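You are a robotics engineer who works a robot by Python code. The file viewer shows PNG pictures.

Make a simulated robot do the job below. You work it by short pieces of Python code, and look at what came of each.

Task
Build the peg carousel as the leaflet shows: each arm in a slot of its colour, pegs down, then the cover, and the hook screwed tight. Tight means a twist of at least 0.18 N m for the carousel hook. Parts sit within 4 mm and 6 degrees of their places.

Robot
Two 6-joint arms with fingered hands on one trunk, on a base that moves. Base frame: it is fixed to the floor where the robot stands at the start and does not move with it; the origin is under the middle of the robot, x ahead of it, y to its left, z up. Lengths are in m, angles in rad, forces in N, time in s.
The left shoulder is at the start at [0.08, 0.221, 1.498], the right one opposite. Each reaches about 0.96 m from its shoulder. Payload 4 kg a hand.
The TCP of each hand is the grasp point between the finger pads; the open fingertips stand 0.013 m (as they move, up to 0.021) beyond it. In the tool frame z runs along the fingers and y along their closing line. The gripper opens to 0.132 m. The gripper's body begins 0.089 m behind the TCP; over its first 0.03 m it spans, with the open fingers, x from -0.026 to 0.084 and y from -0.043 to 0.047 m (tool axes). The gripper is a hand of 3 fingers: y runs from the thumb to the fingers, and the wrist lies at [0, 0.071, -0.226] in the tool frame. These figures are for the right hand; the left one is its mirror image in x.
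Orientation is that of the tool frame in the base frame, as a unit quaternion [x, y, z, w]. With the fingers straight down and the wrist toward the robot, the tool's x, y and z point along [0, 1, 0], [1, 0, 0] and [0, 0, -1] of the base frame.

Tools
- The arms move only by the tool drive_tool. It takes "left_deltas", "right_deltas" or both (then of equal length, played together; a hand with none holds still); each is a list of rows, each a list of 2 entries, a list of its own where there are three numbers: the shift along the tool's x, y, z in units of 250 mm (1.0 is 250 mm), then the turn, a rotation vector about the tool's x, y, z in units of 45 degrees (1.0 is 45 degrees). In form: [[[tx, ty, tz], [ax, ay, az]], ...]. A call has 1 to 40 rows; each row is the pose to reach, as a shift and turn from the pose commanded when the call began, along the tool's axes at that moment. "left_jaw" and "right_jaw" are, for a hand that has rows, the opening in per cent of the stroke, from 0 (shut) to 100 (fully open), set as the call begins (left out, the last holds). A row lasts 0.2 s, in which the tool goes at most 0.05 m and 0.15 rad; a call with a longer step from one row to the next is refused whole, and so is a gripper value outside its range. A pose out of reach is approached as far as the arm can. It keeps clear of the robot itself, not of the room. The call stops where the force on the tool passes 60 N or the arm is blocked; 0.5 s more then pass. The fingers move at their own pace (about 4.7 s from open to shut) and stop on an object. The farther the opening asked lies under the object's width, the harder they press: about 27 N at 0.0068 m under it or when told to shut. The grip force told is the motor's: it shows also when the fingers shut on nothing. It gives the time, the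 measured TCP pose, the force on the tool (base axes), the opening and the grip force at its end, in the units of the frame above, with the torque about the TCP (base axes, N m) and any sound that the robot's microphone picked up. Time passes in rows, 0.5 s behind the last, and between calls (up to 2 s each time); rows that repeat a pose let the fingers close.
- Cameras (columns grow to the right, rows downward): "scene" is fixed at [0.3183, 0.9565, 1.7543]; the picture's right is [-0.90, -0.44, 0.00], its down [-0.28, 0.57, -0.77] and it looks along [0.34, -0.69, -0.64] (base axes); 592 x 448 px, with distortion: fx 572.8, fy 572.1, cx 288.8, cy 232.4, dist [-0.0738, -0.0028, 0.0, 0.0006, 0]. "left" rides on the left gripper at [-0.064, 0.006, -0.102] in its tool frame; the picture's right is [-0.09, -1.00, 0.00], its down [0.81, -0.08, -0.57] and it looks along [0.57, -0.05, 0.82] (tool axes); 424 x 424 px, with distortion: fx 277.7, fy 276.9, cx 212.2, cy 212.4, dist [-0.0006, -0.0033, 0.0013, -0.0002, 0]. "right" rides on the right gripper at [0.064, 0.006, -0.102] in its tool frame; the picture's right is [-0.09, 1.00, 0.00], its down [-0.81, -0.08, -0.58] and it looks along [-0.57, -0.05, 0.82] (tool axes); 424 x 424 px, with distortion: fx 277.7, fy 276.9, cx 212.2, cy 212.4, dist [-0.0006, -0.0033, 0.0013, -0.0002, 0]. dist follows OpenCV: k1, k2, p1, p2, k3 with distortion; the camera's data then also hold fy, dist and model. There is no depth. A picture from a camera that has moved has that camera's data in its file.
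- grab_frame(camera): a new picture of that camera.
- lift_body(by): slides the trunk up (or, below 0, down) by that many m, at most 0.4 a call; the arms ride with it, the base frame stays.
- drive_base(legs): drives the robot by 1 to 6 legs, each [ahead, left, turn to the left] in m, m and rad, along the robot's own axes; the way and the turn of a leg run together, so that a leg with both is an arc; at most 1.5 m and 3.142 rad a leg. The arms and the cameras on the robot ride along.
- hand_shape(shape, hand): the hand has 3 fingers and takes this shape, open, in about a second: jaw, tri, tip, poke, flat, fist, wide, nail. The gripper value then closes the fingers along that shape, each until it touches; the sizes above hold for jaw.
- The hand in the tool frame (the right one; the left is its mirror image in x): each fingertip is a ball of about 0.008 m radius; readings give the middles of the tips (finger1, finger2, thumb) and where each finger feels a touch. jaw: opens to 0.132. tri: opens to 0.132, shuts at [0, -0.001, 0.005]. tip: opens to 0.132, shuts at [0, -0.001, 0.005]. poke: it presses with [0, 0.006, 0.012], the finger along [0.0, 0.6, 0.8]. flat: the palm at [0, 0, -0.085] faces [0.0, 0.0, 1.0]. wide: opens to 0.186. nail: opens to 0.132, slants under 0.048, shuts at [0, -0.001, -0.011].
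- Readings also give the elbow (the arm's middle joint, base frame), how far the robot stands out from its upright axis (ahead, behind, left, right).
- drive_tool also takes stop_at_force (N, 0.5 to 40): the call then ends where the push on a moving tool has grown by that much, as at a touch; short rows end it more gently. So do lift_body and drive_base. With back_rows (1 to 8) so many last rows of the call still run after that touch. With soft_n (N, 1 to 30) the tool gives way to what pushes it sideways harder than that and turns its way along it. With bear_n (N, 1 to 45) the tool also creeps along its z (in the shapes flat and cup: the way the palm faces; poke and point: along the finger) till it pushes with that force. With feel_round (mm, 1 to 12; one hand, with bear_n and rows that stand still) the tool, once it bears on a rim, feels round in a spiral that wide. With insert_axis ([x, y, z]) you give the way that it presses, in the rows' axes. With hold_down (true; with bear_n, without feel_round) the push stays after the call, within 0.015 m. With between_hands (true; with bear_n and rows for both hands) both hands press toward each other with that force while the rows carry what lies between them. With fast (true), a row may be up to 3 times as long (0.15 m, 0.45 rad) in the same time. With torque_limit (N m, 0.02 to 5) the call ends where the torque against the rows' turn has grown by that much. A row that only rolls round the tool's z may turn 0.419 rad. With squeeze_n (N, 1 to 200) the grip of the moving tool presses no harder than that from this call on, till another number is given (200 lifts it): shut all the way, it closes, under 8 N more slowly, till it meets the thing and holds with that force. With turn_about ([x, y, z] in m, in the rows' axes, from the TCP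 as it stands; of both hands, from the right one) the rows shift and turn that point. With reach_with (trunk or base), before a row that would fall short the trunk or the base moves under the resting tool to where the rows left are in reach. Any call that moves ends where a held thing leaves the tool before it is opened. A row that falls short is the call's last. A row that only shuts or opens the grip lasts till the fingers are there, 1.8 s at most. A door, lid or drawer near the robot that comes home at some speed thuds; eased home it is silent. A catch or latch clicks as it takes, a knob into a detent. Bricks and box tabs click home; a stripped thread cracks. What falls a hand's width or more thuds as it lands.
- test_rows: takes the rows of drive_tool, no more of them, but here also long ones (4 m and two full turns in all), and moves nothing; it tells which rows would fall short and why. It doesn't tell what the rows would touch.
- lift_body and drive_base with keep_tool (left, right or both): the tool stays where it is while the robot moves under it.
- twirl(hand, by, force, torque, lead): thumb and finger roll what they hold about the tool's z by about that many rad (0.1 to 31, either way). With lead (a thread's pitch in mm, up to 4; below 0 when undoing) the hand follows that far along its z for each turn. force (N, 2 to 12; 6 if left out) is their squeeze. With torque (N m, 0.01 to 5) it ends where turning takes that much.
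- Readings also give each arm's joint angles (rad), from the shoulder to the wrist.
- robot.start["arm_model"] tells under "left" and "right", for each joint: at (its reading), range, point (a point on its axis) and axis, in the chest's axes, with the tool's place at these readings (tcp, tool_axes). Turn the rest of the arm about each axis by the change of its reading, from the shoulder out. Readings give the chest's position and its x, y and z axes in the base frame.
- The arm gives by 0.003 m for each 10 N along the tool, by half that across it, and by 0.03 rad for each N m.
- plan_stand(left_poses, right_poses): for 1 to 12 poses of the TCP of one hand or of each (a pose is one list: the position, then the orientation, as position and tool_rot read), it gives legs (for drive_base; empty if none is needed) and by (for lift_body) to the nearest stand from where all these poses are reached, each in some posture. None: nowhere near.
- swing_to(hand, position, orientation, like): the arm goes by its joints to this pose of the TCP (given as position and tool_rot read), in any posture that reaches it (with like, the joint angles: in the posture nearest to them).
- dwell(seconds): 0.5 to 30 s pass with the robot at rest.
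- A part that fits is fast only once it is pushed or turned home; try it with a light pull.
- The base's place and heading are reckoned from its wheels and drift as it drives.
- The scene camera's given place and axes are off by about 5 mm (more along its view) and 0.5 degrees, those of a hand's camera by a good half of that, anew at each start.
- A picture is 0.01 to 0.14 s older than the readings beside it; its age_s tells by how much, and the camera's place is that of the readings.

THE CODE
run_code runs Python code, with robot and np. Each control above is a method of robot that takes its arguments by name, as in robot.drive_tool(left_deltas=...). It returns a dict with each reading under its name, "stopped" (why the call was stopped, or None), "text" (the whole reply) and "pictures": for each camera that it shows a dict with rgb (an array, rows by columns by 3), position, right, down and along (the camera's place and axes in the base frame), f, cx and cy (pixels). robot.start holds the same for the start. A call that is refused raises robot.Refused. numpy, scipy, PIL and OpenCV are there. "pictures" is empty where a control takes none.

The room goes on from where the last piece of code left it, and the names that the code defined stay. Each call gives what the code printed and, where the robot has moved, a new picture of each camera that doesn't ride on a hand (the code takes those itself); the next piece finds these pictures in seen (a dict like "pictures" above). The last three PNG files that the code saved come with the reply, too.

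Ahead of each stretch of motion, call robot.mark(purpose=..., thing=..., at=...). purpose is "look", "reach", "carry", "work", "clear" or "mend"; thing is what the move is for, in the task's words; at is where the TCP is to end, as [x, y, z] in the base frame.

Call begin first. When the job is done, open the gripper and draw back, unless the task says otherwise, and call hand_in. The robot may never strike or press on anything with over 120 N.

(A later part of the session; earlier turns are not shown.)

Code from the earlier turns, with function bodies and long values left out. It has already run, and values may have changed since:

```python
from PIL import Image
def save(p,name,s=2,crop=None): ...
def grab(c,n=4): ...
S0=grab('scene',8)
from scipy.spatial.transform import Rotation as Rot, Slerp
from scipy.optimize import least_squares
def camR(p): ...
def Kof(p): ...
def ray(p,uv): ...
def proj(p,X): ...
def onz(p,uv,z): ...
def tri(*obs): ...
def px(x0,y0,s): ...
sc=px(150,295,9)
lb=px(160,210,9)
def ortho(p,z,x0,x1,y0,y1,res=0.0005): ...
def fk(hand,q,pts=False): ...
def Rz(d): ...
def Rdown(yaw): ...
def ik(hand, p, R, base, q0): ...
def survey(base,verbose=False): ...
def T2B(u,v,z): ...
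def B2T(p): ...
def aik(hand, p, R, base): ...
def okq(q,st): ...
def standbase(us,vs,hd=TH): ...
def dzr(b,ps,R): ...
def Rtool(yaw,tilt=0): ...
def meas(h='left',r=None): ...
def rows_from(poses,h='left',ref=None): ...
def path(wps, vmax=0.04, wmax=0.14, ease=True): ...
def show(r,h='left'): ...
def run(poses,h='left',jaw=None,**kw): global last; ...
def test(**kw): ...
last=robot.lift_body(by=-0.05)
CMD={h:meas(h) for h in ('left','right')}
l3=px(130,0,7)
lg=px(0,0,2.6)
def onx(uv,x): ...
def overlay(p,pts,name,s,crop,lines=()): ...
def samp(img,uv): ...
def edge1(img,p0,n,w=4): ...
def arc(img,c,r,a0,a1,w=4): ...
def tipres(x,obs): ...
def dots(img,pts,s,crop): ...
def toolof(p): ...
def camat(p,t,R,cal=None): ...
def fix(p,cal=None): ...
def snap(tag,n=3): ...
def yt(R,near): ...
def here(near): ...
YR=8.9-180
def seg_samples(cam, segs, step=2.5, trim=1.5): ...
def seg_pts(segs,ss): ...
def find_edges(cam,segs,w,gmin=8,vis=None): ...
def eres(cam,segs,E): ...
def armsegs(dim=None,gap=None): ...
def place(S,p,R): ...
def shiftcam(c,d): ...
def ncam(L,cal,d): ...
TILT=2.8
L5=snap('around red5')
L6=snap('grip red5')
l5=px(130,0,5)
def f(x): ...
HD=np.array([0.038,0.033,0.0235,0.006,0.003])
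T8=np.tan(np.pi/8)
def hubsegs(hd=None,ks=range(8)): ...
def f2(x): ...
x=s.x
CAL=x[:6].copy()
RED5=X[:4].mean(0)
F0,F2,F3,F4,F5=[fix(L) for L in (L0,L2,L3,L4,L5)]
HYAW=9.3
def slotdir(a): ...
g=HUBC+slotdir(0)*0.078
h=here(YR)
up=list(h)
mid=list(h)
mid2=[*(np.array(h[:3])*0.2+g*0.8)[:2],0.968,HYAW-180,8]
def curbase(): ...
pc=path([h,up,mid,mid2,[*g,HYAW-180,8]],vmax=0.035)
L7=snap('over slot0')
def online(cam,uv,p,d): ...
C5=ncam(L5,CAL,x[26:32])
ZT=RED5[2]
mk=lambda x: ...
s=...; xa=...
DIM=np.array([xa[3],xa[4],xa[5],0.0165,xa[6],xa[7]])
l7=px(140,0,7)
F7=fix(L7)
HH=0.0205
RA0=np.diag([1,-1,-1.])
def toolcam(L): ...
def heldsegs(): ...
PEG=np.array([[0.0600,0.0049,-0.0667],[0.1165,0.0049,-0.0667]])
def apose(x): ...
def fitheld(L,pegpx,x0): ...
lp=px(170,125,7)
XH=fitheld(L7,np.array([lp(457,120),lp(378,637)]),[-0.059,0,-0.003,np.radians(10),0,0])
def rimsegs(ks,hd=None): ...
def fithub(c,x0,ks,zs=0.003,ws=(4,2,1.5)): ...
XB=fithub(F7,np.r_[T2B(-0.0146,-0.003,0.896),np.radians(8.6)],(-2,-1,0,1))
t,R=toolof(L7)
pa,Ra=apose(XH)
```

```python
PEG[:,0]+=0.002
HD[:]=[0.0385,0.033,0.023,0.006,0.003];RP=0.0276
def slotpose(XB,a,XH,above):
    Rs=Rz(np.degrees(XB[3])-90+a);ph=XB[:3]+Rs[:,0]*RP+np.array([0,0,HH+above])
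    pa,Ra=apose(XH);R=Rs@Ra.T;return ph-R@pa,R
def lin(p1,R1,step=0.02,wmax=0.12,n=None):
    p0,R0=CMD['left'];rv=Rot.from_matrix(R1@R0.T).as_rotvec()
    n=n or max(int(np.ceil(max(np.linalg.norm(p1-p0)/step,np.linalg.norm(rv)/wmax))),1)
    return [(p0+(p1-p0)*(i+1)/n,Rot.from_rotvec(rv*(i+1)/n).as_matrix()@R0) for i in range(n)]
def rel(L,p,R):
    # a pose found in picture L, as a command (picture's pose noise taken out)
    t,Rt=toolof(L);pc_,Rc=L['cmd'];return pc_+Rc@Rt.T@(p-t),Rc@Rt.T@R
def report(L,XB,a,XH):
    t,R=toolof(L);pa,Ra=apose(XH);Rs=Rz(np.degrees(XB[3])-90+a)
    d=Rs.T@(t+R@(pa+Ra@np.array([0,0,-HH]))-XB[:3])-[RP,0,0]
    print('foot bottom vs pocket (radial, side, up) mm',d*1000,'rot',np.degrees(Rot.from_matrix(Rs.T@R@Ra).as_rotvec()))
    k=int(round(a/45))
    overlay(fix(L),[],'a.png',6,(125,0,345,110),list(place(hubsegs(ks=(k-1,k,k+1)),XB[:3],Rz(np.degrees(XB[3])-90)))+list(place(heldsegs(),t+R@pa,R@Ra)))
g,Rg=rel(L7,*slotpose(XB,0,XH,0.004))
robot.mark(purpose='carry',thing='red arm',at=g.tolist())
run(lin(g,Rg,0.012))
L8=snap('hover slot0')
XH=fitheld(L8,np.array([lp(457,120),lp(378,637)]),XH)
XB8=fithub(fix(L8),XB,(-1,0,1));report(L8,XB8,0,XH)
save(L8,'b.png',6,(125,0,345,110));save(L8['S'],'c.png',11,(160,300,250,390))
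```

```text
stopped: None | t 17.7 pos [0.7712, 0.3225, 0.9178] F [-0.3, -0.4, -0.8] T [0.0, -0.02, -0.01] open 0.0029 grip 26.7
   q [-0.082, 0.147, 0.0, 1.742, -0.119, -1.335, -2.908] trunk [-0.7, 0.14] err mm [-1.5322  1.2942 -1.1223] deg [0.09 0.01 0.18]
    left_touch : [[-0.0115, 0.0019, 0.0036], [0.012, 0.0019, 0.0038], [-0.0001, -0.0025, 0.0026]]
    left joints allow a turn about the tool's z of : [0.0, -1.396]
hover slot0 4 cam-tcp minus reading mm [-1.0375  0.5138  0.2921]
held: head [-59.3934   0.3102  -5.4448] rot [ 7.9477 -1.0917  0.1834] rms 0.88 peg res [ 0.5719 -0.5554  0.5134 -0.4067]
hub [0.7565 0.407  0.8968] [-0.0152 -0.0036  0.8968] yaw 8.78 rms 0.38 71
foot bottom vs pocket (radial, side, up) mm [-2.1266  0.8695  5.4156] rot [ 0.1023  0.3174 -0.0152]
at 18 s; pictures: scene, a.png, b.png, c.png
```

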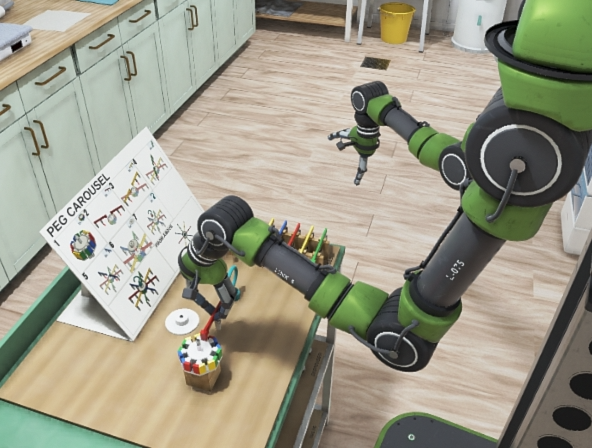

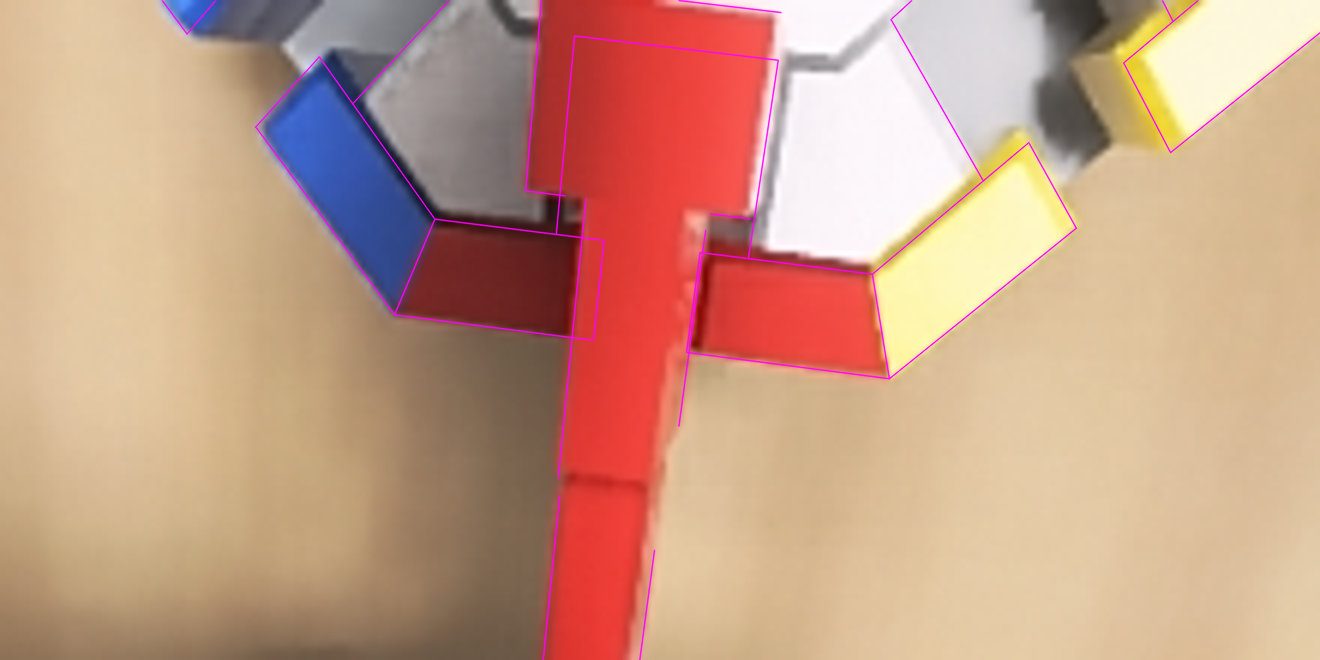

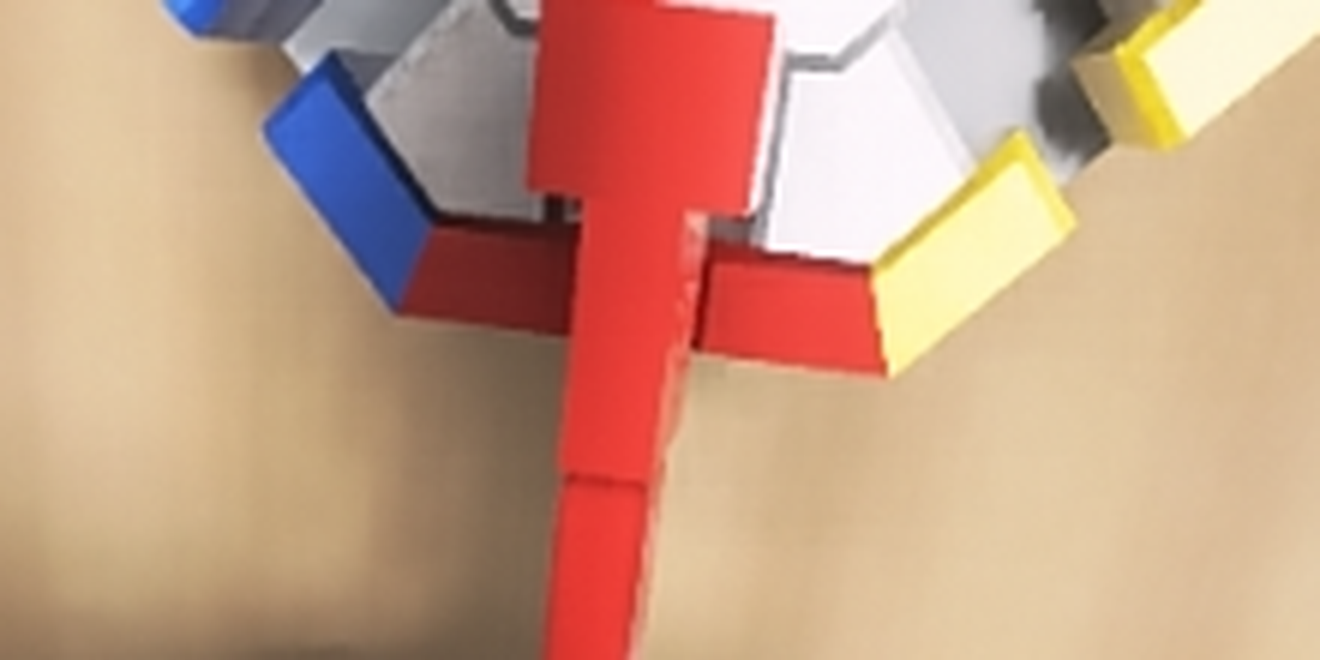

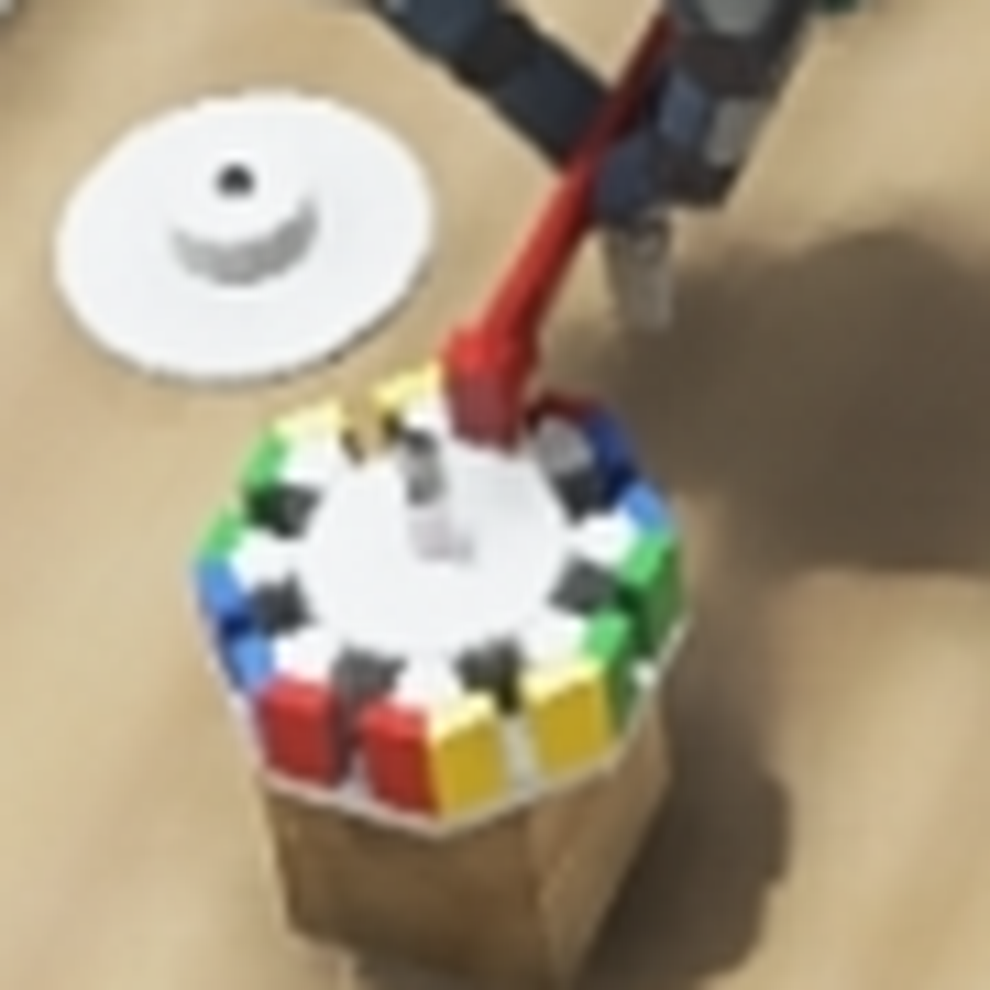

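```python
g1,Rg=rel(L8,*slotpose(XB8,0,XH,0.003));dz=np.array([0,0,1.])
robot.mark(purpose='carry',thing='red arm',at=(g1-dz*0.0235).tolist())
run([(g1,Rg),(g1-dz*0.002,Rg),(g1-dz*0.004,Rg),(g1-dz*0.006,Rg)],stop_at_force=2.5)
L9=snap('mouth slot0')
XH9=fitheld(L9,np.array([lp(457,120),lp(378,637)]),XH)
XB9=fithub(fix(L9),XB8,(-1,0,1));report(L9,XB9,0,XH9)
save(L9,'b.png',6,(125,0,345,110));save(L9['S'],'c.png',11,(160,300,250,390))
```

```text
stopped: None | t 18.9 pos [0.7726, 0.3205, 0.9111] F [-0.7, -0.7, 0.3] T [0.05, -0.01, 0.01] open 0.003 grip 26.8
   q [-0.084, 0.141, 0.0, 1.724, -0.115, -1.311, -2.901] trunk [-0.7, 0.14] err mm [0.3781 1.4298 0.2661] deg [ 0.09 -0.07  0.03]
    left_touch : [[-0.0114, 0.0013, 0.0041], [0.0117, 0.0024, 0.0049], [0.0001, -0.0026, 0.0029]]
    left joints allow a turn about the tool's z of : [0.0, -1.396]
mouth slot0 5 cam-tcp minus reading mm [-1.5858 -1.0233 -0.6123]
held: head [-59.3682   0.2886  -5.5993] rot [ 7.4821 -1.2833  0.0826] rms 0.9 peg res [-0.0401 -1.053   0.1412 -0.953 ]
hub [0.7568 0.4057 0.897 ] [-0.0152 -0.0049  0.897 ] yaw 9.34 rms 1.0 40
foot bottom vs pocket (radial, side, up) mm [ 0.3413  0.6885 -2.7227] rot [-0.2206  0.067  -0.4259]
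at 19 s; pictures: scene, a.png, b.png, c.png
```

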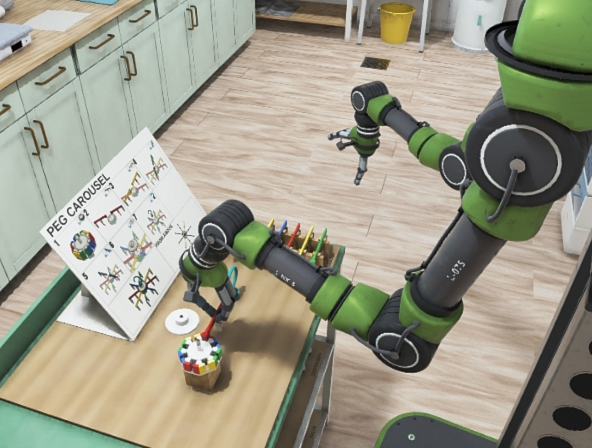

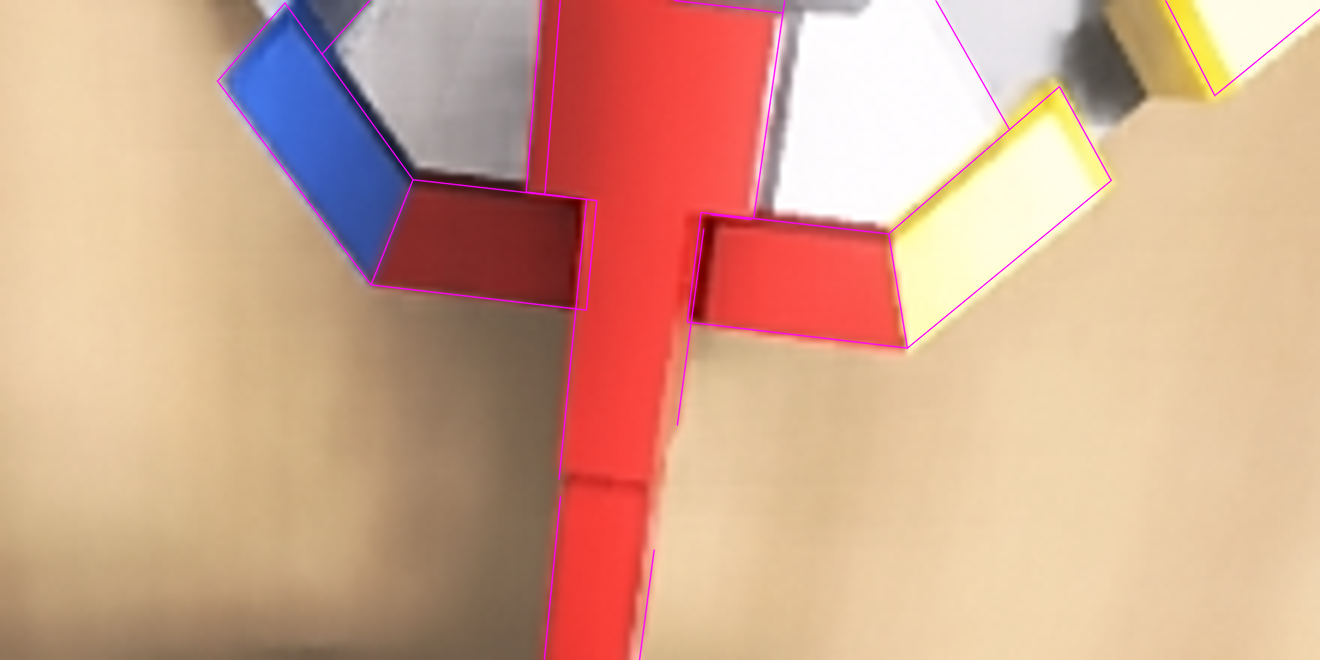

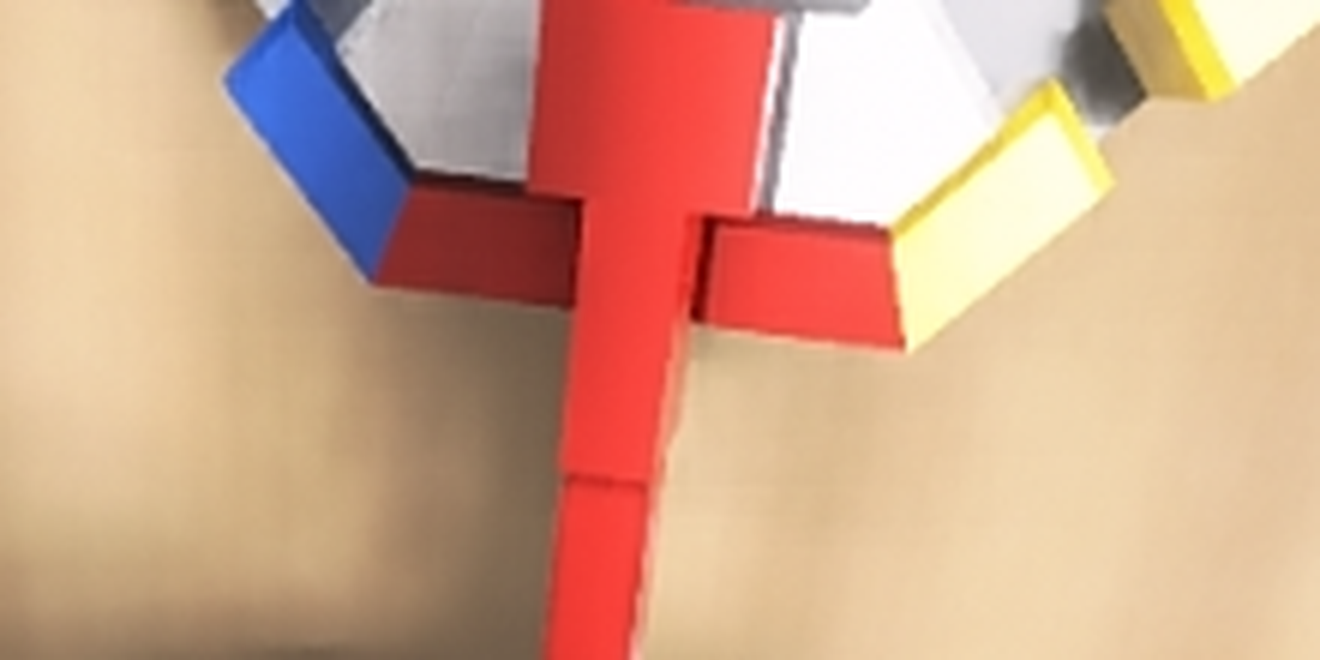

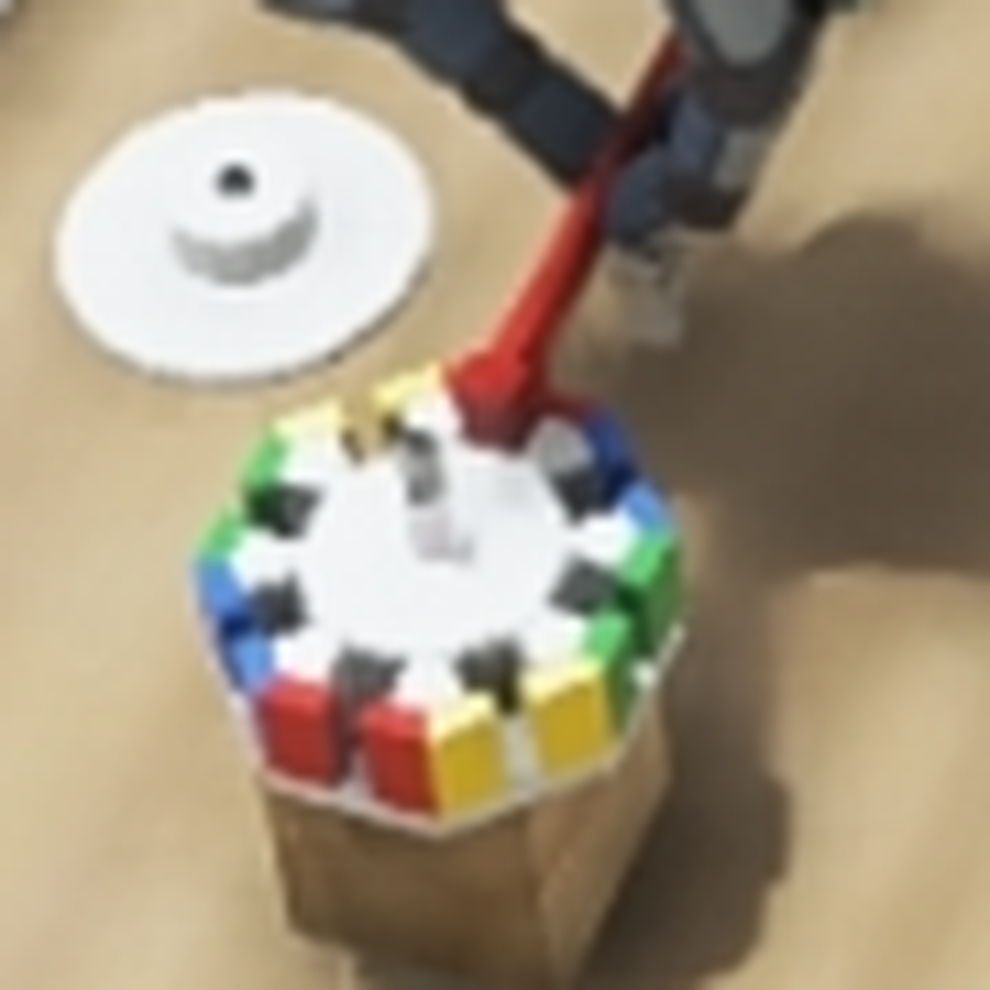

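```python
p0,R0=CMD['left'];side=Rz(8.8-90)[:,1]
robot.mark(purpose='work',thing='red arm',at=(p0-dz*0.019).tolist())
run([(p0-side*0.0005-dz*d,R0) for d in (0.004,0.008,0.012,0.015,0.017,0.0183,0.0195)],stop_at_force=3)
L10=snap('down slot0')
XH10=fitheld(L10,np.array([lp(457,120),lp(378,637)]),XH)
XB10=fithub(fix(L10),XB8,(-1,0,1));report(L10,XB10,0,XH10)
save(L10,'b.png',6,(125,0,345,110));save(L10['S'],'c.png',11,(160,300,250,390))
```

```text
stopped: stopped in row 7 (left hand): the force on the tool changed by as much as was asked; the commanded pose now lies on the row's line, as far along as the tool got | t 21.2 pos [0.7713, 0.3193, 0.8948] F [0.1, 0.1, 1.6] T [0.02, 0.02, -0.01] open 0.0029 grip 27.1
   q [-0.086, 0.131, 0.0, 1.686, -0.12, -1.264, -2.894] trunk [-0.701, 0.139] err mm [0. 0. 0.] deg [0. 0. 0.]
    left_touch : [[-0.0116, 0.0026, 0.004], [0.0125, 0.0023, 0.0048], [0.0, -0.0032, 0.0033]]
    left joints allow a turn about the tool's z of : [0.0, -1.571]
    stopped in row 7 (left hand) : the force on the tool changed by as much as was asked; the commanded pose now lies on the row's line, as far along as the tool got
down slot0 6 cam-tcp minus reading mm [-2.0216  0.7559 -1.0315]
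held: head [-58.9866  -0.0273  -6.6018] rot [ 6.2027 -8.5664  0.4231] rms 1.36 peg res [ -0.516  -18.7817  -0.3932 -21.7008]
hub [0.7567 0.4065 0.8985] [-0.0151 -0.0041  0.8985] yaw 8.48 rms 0.42 85
foot bottom vs pocket (radial, side, up) mm [ -2.0644  -0.4938 -19.4293] rot [-1.5035  7.5765 -0.4655]
at 21 s; pictures: scene, a.png, b.png, c.png
```

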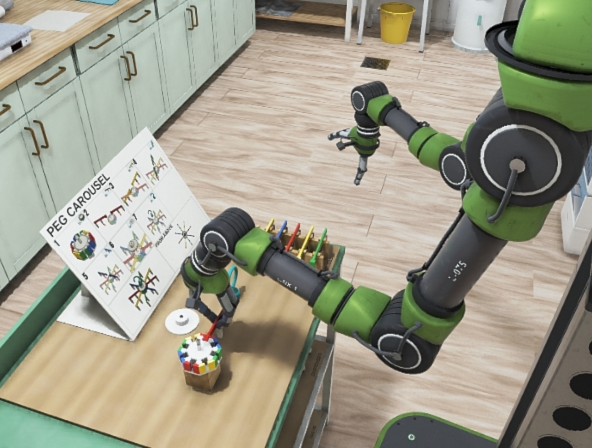

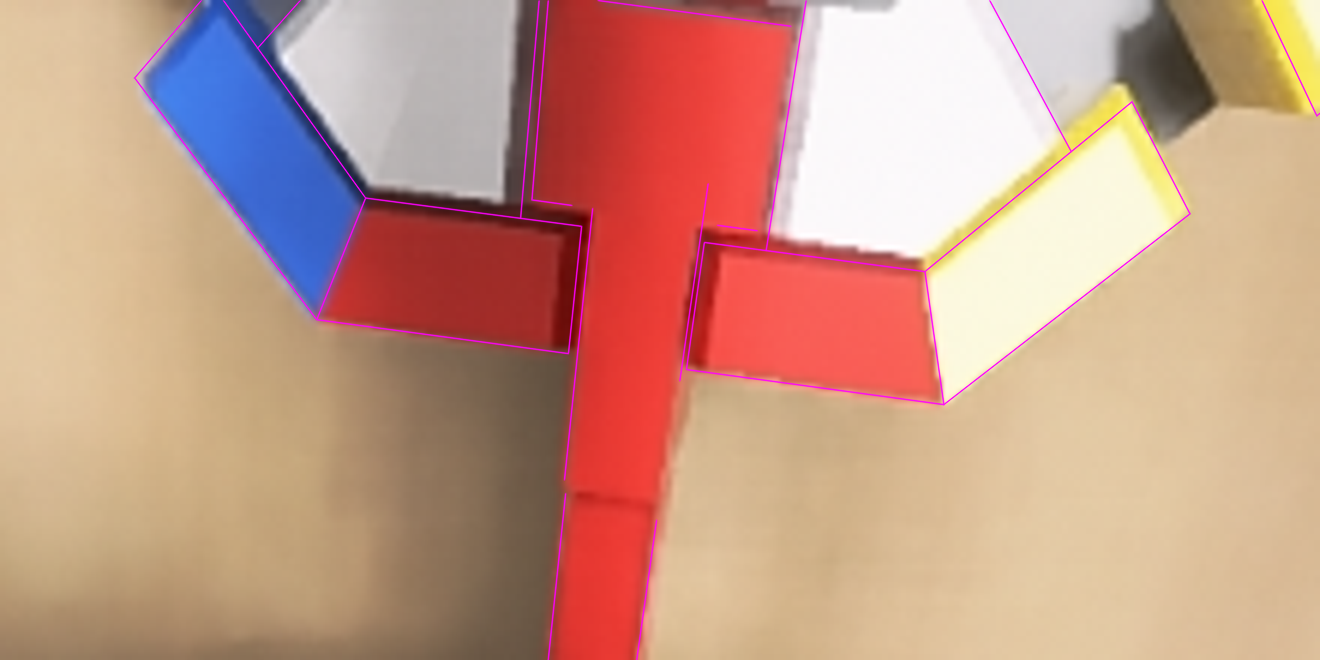

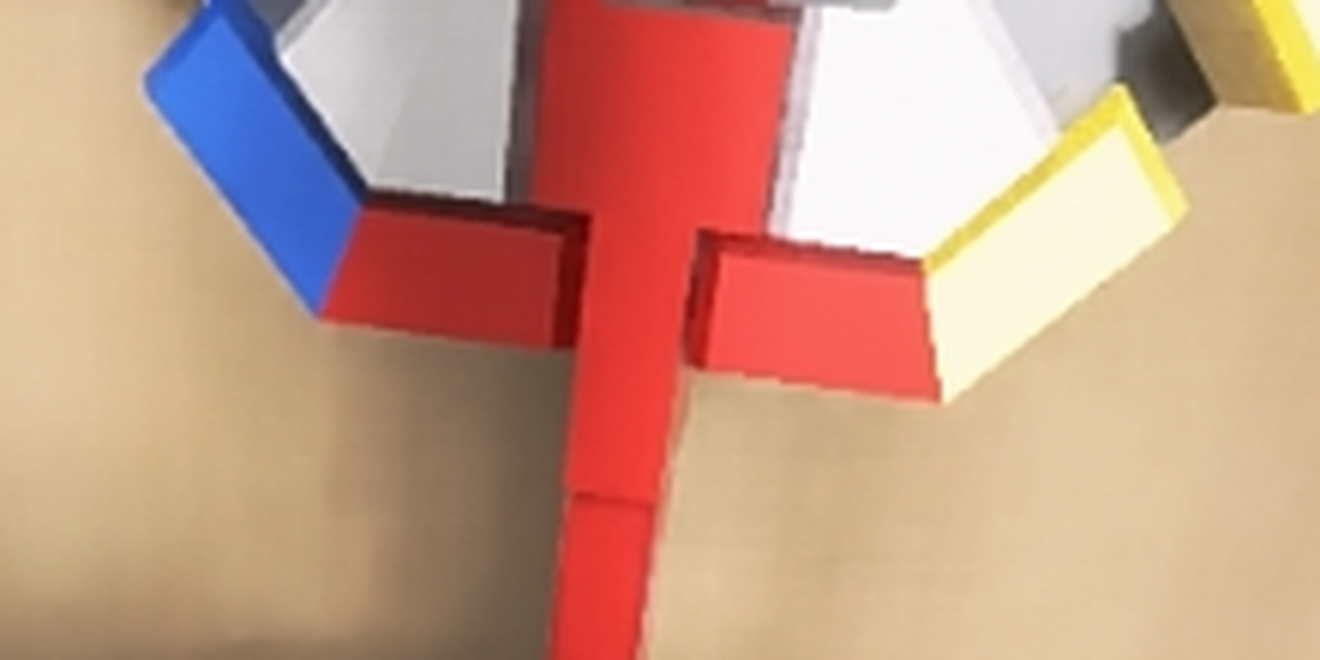

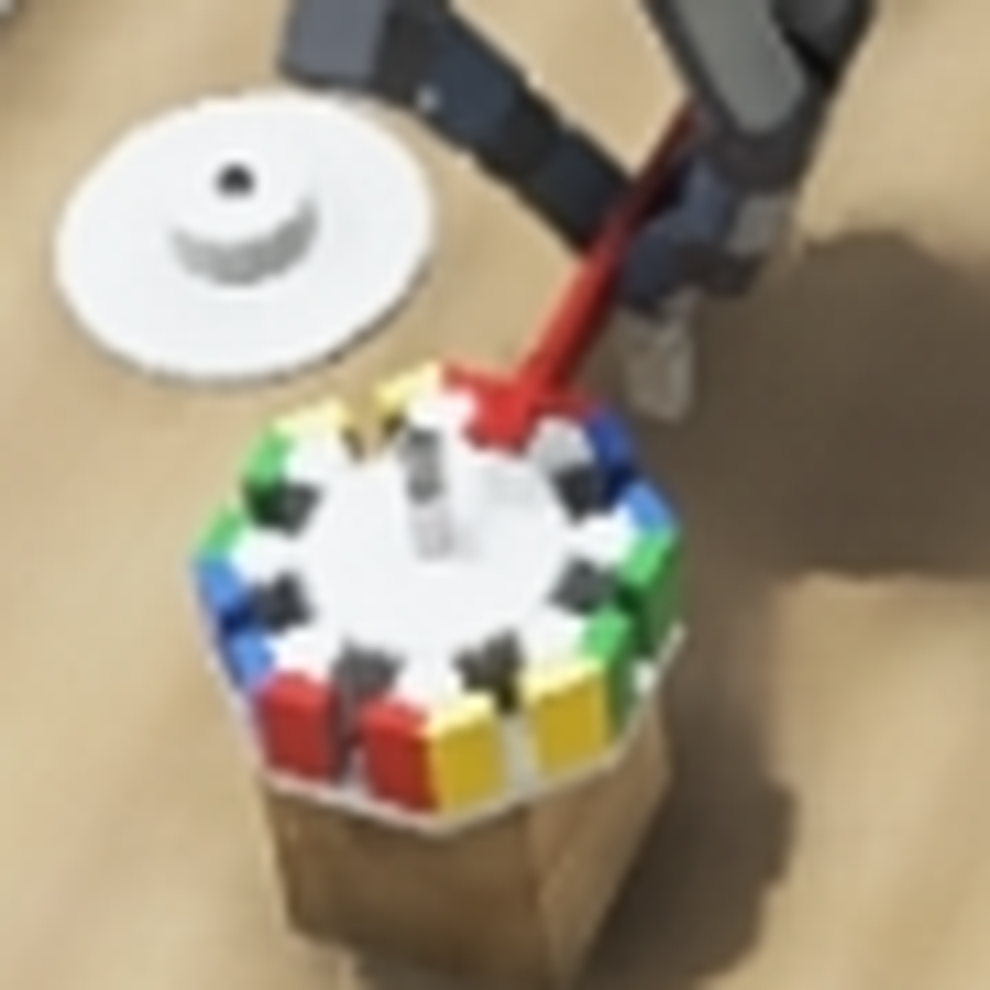

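```python
def crop(p,c,s): 
    a=p['rgb'] if isinstance(p,dict) else p
    return np.array(Image.fromarray(a).crop(c).resize((int((c[2]-c[0])*s),int((c[3]-c[1])*s)),Image.BICUBIC))
save(np.hstack([crop(L9,(180,0,270,310),4),crop(L10,(180,0,270,310),4)]),'a.png',1)
save(np.hstack([crop(L9['S'],(170,300,240,395),9),crop(L10['S'],(170,300,240,395),9)]),'b.png',1)
print(last['left_fingertips'])
```

```text
[[-0.012, 0.0072, 0.0037], [0.0123, 0.0069, 0.005], [-0.0003, -0.0074, 0.004]]
at 21 s; pictures: a.png, b.png
```

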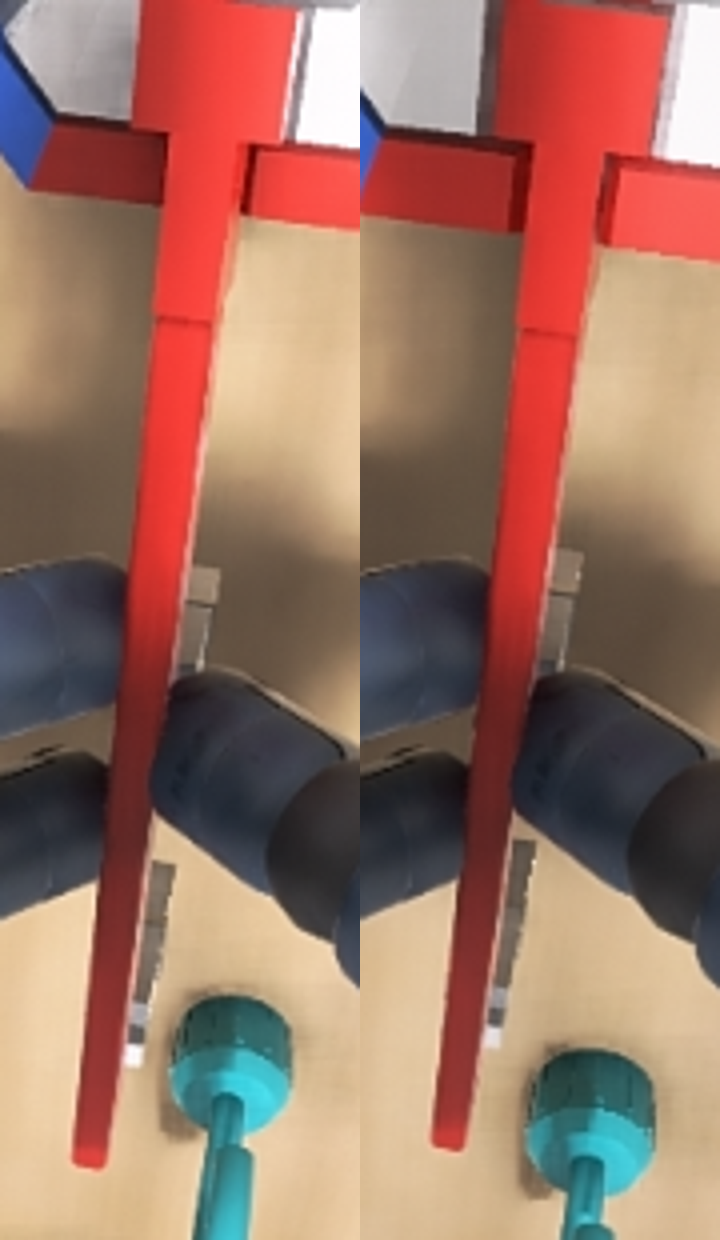

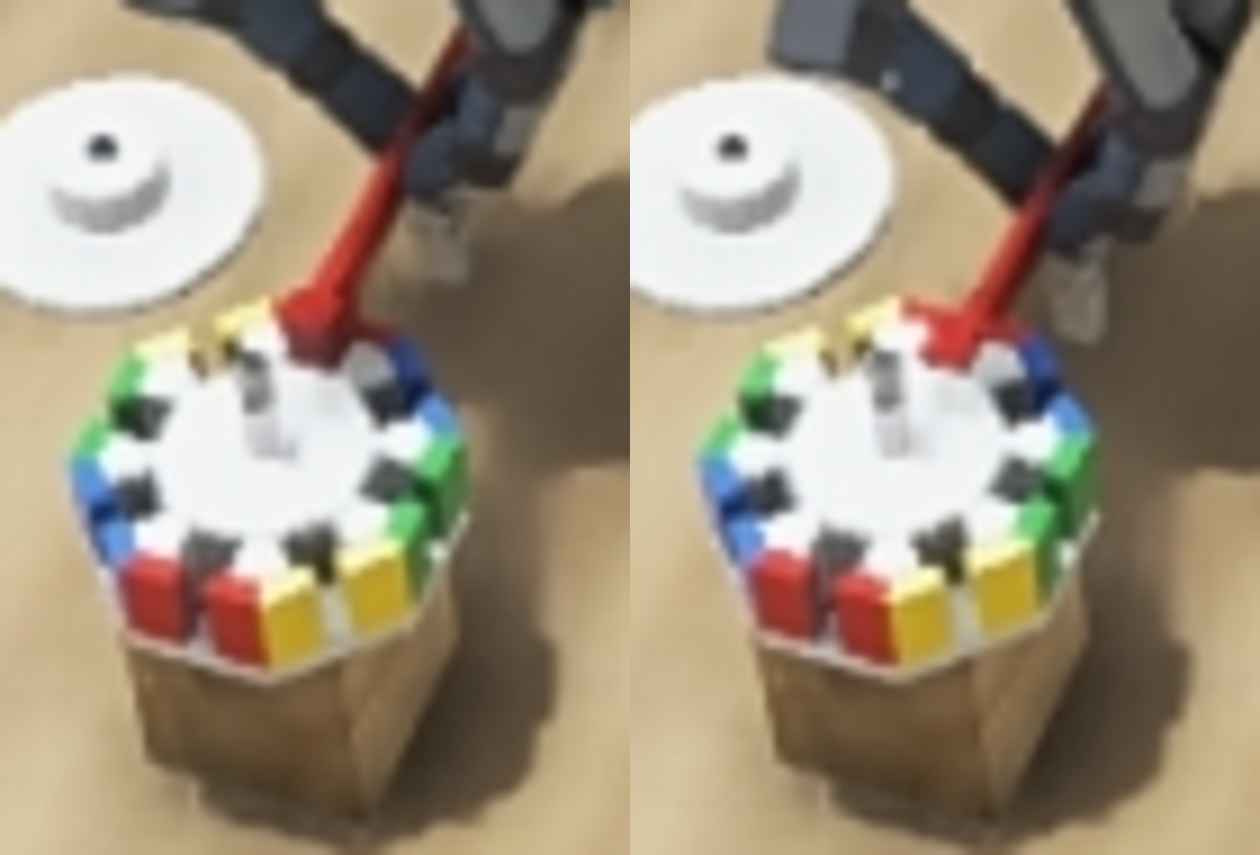

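```python
XH10=fitheld(L10,np.array([px(180,0,4)(583-360,553),px(180,0,4)(536-360,843)]),XH+[0.001,0,-0.002,0,-0.05,0]);report(L10,XB10,0,XH10)
p0,R0=CMD['left']
robot.mark(purpose='clear',thing='red arm',at=(p0+dz*0.002).tolist())
run([(p0+dz*0.001,R0),(p0+dz*0.002,R0)],jaw=10)
L11=snap('released slot0')
XB11=fithub(fix(L11),XB8,(-1,0,1))
def fitfree(c,p0,R0,zs=0.003):
    x=np.r_[p0,0,0,0];mk=lambda x:place(armsegs(),x[:3],R0@Rot.from_rotvec(x[3:]).as_matrix())
    for w in (5,3,2,1.2):
        E=find_edges(c,mk(x),w);s=least_squares(lambda x:np.r_[eres(c,mk(x),E)/0.4,(x[2]-p0[2])/zs,x[3]/0.02,x[4]/0.05],x,x_scale=0.001,loss='soft_l1');x=s.x
    return x,mk(x)
Rs=Rz(np.degrees(XB11[3])-90);xf,sg=fitfree(fix(L11),XB11[:3]+Rs[:,0]*RP,Rs@Rot.from_euler('y',0.05).as_matrix())
print(Rs.T@(xf[:3]-XB11[:3])*1000,np.degrees(xf[3:]+[0,0.05,0]))
overlay(fix(L11),[],'a.png',4,(130,0,330,310),sg);save(L11,'b.png',6,(125,0,345,110));save(L11['S'],'c.png',11,(160,290,250,390))
```

```text
held: head [-58.9228  -0.0142  -7.5755] rot [ 7.3036 -3.6834  0.4865] rms 1.25 peg res [-0.2751 -1.3127 -0.1478 -0.8517]
foot bottom vs pocket (radial, side, up) mm [ -0.2811   0.0102 -18.6243] rot [-0.3936  2.707  -0.1917]
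stopped: None | t 22.1 pos [0.7705, 0.3209, 0.8943] F [-0.2, -0.6, -0.5] T [0.03, -0.01, -0.04] open 0.0135 grip 0.0
   q [-0.084, 0.131, 0.0, 1.688, -0.115, -1.265, -2.896] trunk [-0.701, 0.139] err mm [-0.8  1.6 -2.5] deg [-0.08 -0.09 -0.08]
    left joints allow a turn about the tool's z of : [0.0, -1.571]
released slot0 7 cam-tcp minus reading mm [-0.0047 -1.16   -0.7575]
hub [0.758  0.4059 0.8979] [-0.014  -0.0049  0.8979] yaw 8.2 rms 0.44 78
[28.3229  0.3545  3.719 ] [ 0.116   3.3774 -0.0088]
at 22 s; pictures: scene, a.png, b.png, c.png
```

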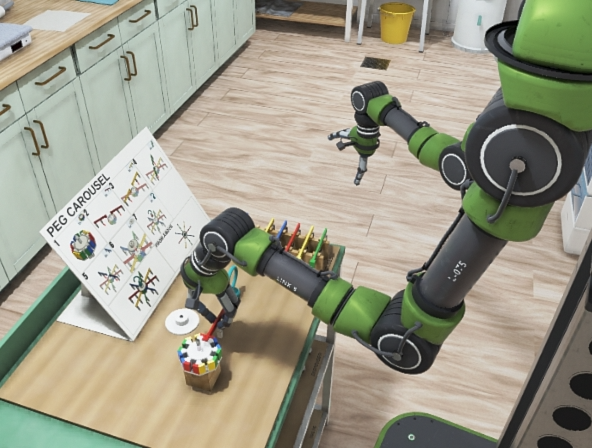

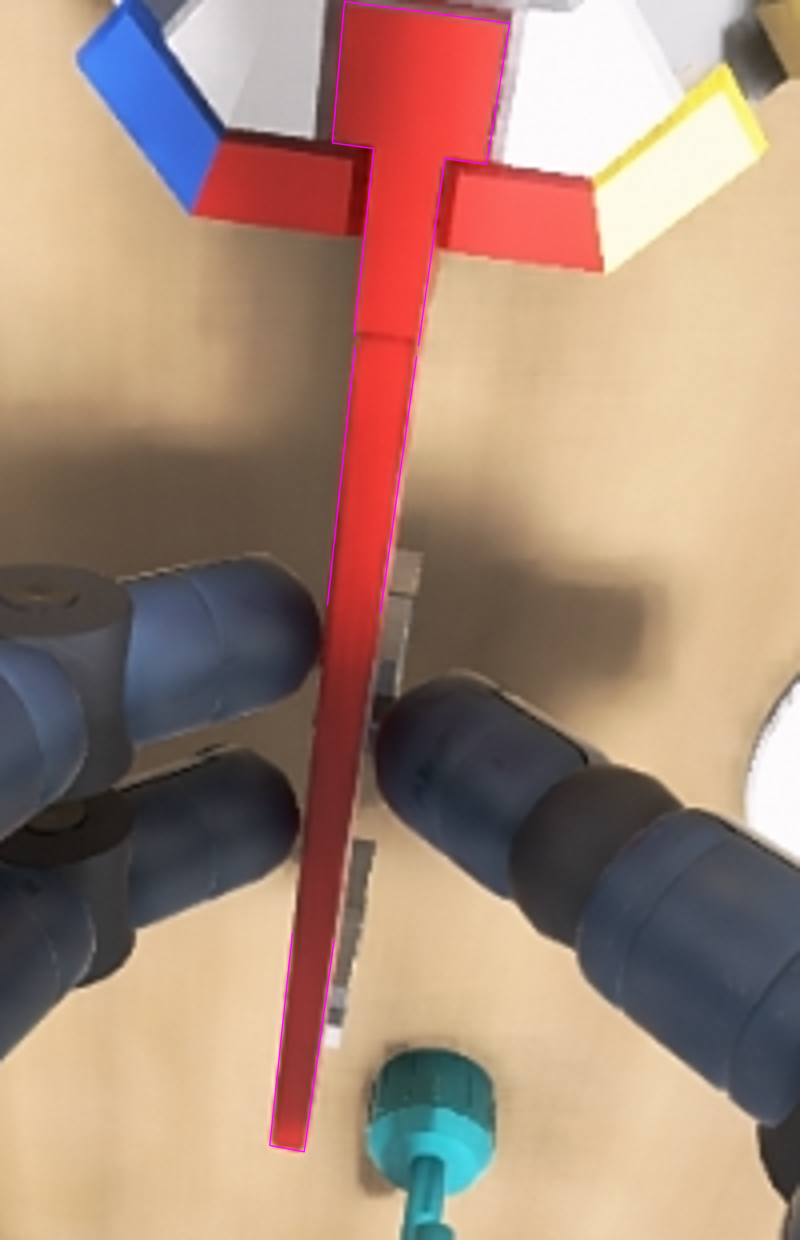

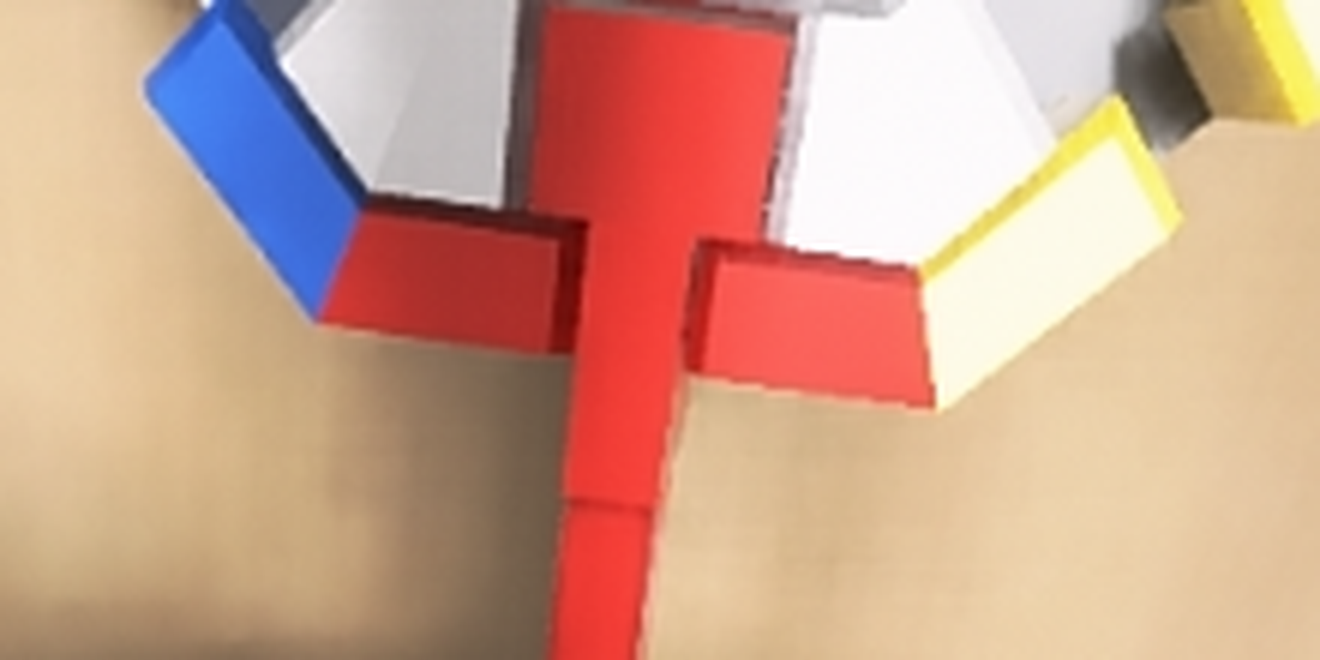

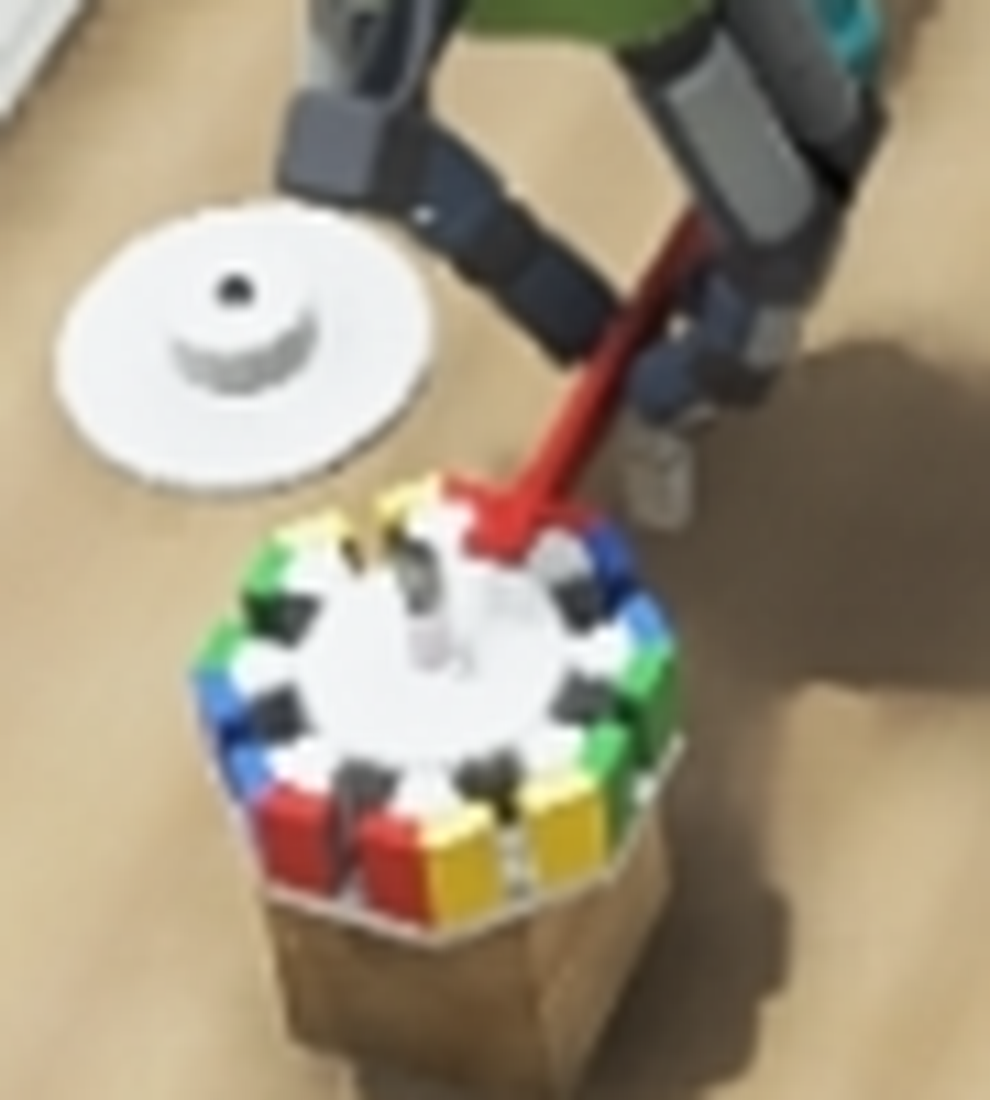

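```python
XB=np.r_[0.757,0.4066,0.8972,np.radians(8.7)]
UR=Rz(8.9)[:,0];VR=Rz(8.9)[:,1]
GR5=L6['cmd'][0].copy();print(GR5,B2T(GR5))
def rackp(k): return GR5+UR*0.034*(k-5)
b=curbase()[:3]
print('wall height',online(F0,lb(578,440),onz(F0,lb(493,560),0.8955),np.array([0,0,-1.])))
for k in range(8):
    print(k,'nat',dzr(b,[rackp(k),rackp(k)+dz*0.07],Rtool(YR,2.8)),'opp',dzr(b,[rackp(k),rackp(k)+dz*0.025],Rtool(YR+180,2.8)))
for a in range(0,360,45):
    p,R=slotpose(XB,a,XH,-0.0205);p2=p+dz*0.026
    print(a,'nat',dzr(b,[p,p2],R),dzr(b,[p,p+dz*0.08],R),'opp',dzr(b,[p,p2],Rz(180)@R), aik('left',p,R,b+[0.0])[0][6].round(2),aik('left',p,Rz(180)@R,b+[0.0])[0][6].round(2))
```

```text
[0.8577 0.0291 0.8771] [ 0.0235 -0.3929  0.8771]
wall height (np.float64(0.02225686759136036), np.float64(0.00048305896929004446))
0 nat (-0.275, 0.09) opp (-0.02, 0.045)
1 nat (-0.3, 0.09) opp (-0.03, 0.01)
2 nat (-0.3, 0.085) opp (-0.05, -0.025)
3 nat (-0.3, 0.06) opp (-0.075, -0.075)
4 nat (-0.3, 0.03) opp None
5 nat (-0.3, -0.005) opp None
6 nat (-0.3, -0.05) opp None
7 nat (-0.3, -0.1) opp None
0 nat (-0.19, 0.09) (-0.14, 0.09) opp (0.07, 0.09) -2.88 0.25
45 nat (-0.275, 0.09) (-0.22, 0.09) opp (-0.02, 0.075) -2.08 0.94
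90 nat (-0.155, 0.085) (-0.1, 0.085) opp (-0.16, 0.08) -1.44 1.51
135 nat (-0.01, 0.085) (0.045, 0.085) opp (-0.275, 0.09) -0.86 2.15
180 nat (0.075, 0.09) None opp (0.035, 0.09) -0.15 2.95
225 nat (0.07, 0.09) None opp (-0.23, 0.09) 0.75 -2.37
270 nat (-0.085, 0.09) (-0.03, 0.09) opp (-0.075, 0.09) 1.6 -1.5
315 nat (-0.235, 0.09) (-0.18, 0.09) opp (0.075, 0.09) 2.45 -0.64
at 22 s; pictures: none, as the robot has not moved
```

```python
def trunk(by):
    global last
    p,R=CMD['left'];last=robot.lift_body(by=by);CMD['left']=((p+dz*by+meas()[0])/2,R);CMD['right']=meas('right');show(last)
def trunkz(): return 0.09-last['trunk travel left (down, up)'][1]
CMD['left']=((meas()[0]+toolof(L11)[0]+[0.001,0,0.001])/2,meas()[1])
robot.mark(purpose='clear',thing='red arm',at=(CMD['left'][0]+dz*0.13).tolist())
trunk(0.081-trunkz())
def rackfit(L,k):
    c=fix(L);p0=RED5+UR*0.034*(k-5);best=None
    mk=lambda x:place(armsegs(),np.r_[x[:2],x[3]],Rz(np.degrees(x[2])))
    for du in (-0.002,0,0.002):
      for dv in (-0.003,0,0.003):
        x=np.r_[(p0+UR*du+VR*dv)[:2],np.radians(8.9-90),p0[2]]
        for w in (4,2,1.2):
            E=find_edges(c,mk(x),w,gmin=15);wt=np.array([3 if s_[0] in (0,1,3,8) else 1 for s_ in E[0]])
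            s=least_squares(lambda x:np.r_[eres(c,mk(x),E)/0.4*wt,(x[3]-p0[2])/0.001],x,x_scale=0.001,loss='soft_l1');x=s.x
        sc_=((np.abs(eres(c,mk(x),E))<0.7)*wt).sum()
        if best is None or sc_>best[0]: best=(sc_,x)
    x=best[1];t,R=toolof(L);ph=np.r_[x[:2],x[3]]
    print('rack fit',best[0],'off mm',Rz(8.9).T@(ph-p0)*1000,'yaw',np.degrees(x[2])+90,'head in tool',R.T@(ph-t)*1000)
    overlay(c,[],'a.png',4,(100,0,360,290),mk(x));return ph,np.degrees(x[2])+90
print(Rz(8.9).T@(toolof(L6)[0]+x[26:29]-RED5),Rz(8.9).T@(toolof(L5)[0]+x[26:29]-RED5))
g=rackp(2)+dz*0.022
robot.mark(purpose='reach',thing='red arm',at=rackp(2).tolist())
h=here(YR);m=[*(g+VR*0.05+dz*0.06),YR,4]
run(path([h,m,[*g,YR,TILT]],vmax=0.045))
L=snap('hover red2');ph,yw=rackfit(L,2)
save(L['S'],'b.png',9,(160,280,270,395))
```

```text
stopped: None | t 24.3 pos [0.7709, 0.3195, 1.0241] F [0.4, 0.7, -0.8] T [0.03, -0.05, 0.01] open 0.0125 grip 0.1
   q [-0.084, 0.131, 0.0, 1.689, -0.117, -1.267, -2.896] trunk [-0.831, 0.009] err mm [-0.0488 -0.41   -0.1606] deg [0. 0. 0.]
[-0.0009 -0.0593 -0.0023] [-0.0001 -0.0588 -0.0029]
stopped: None | t 26.8 pos [0.7541, 0.0131, 0.8986] F [-0.1, 0.1, -0.7] T [0.0, 0.01, -0.01] open 0.0125 grip 0.1
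   q [-0.728, 0.485, 0.0, 0.794, -0.614, -0.935, -1.974] trunk [-0.831, 0.009] err mm [-2.8047 -0.1739 -0.5   ] deg [0.26 0.55 0.1 ]
    left joints allow a turn about the tool's z of : [0.698, -0.524]
hover red2 8 cam-tcp minus reading mm [-0.3601 -0.4119 -0.9201]
rack fit 196 off mm [-0.8711 -0.9193 -1.0211] yaw 8.841007744565914 head in tool [-59.2793  -3.2112  21.1457]
at 27 s; pictures: scene, a.png, b.png
```

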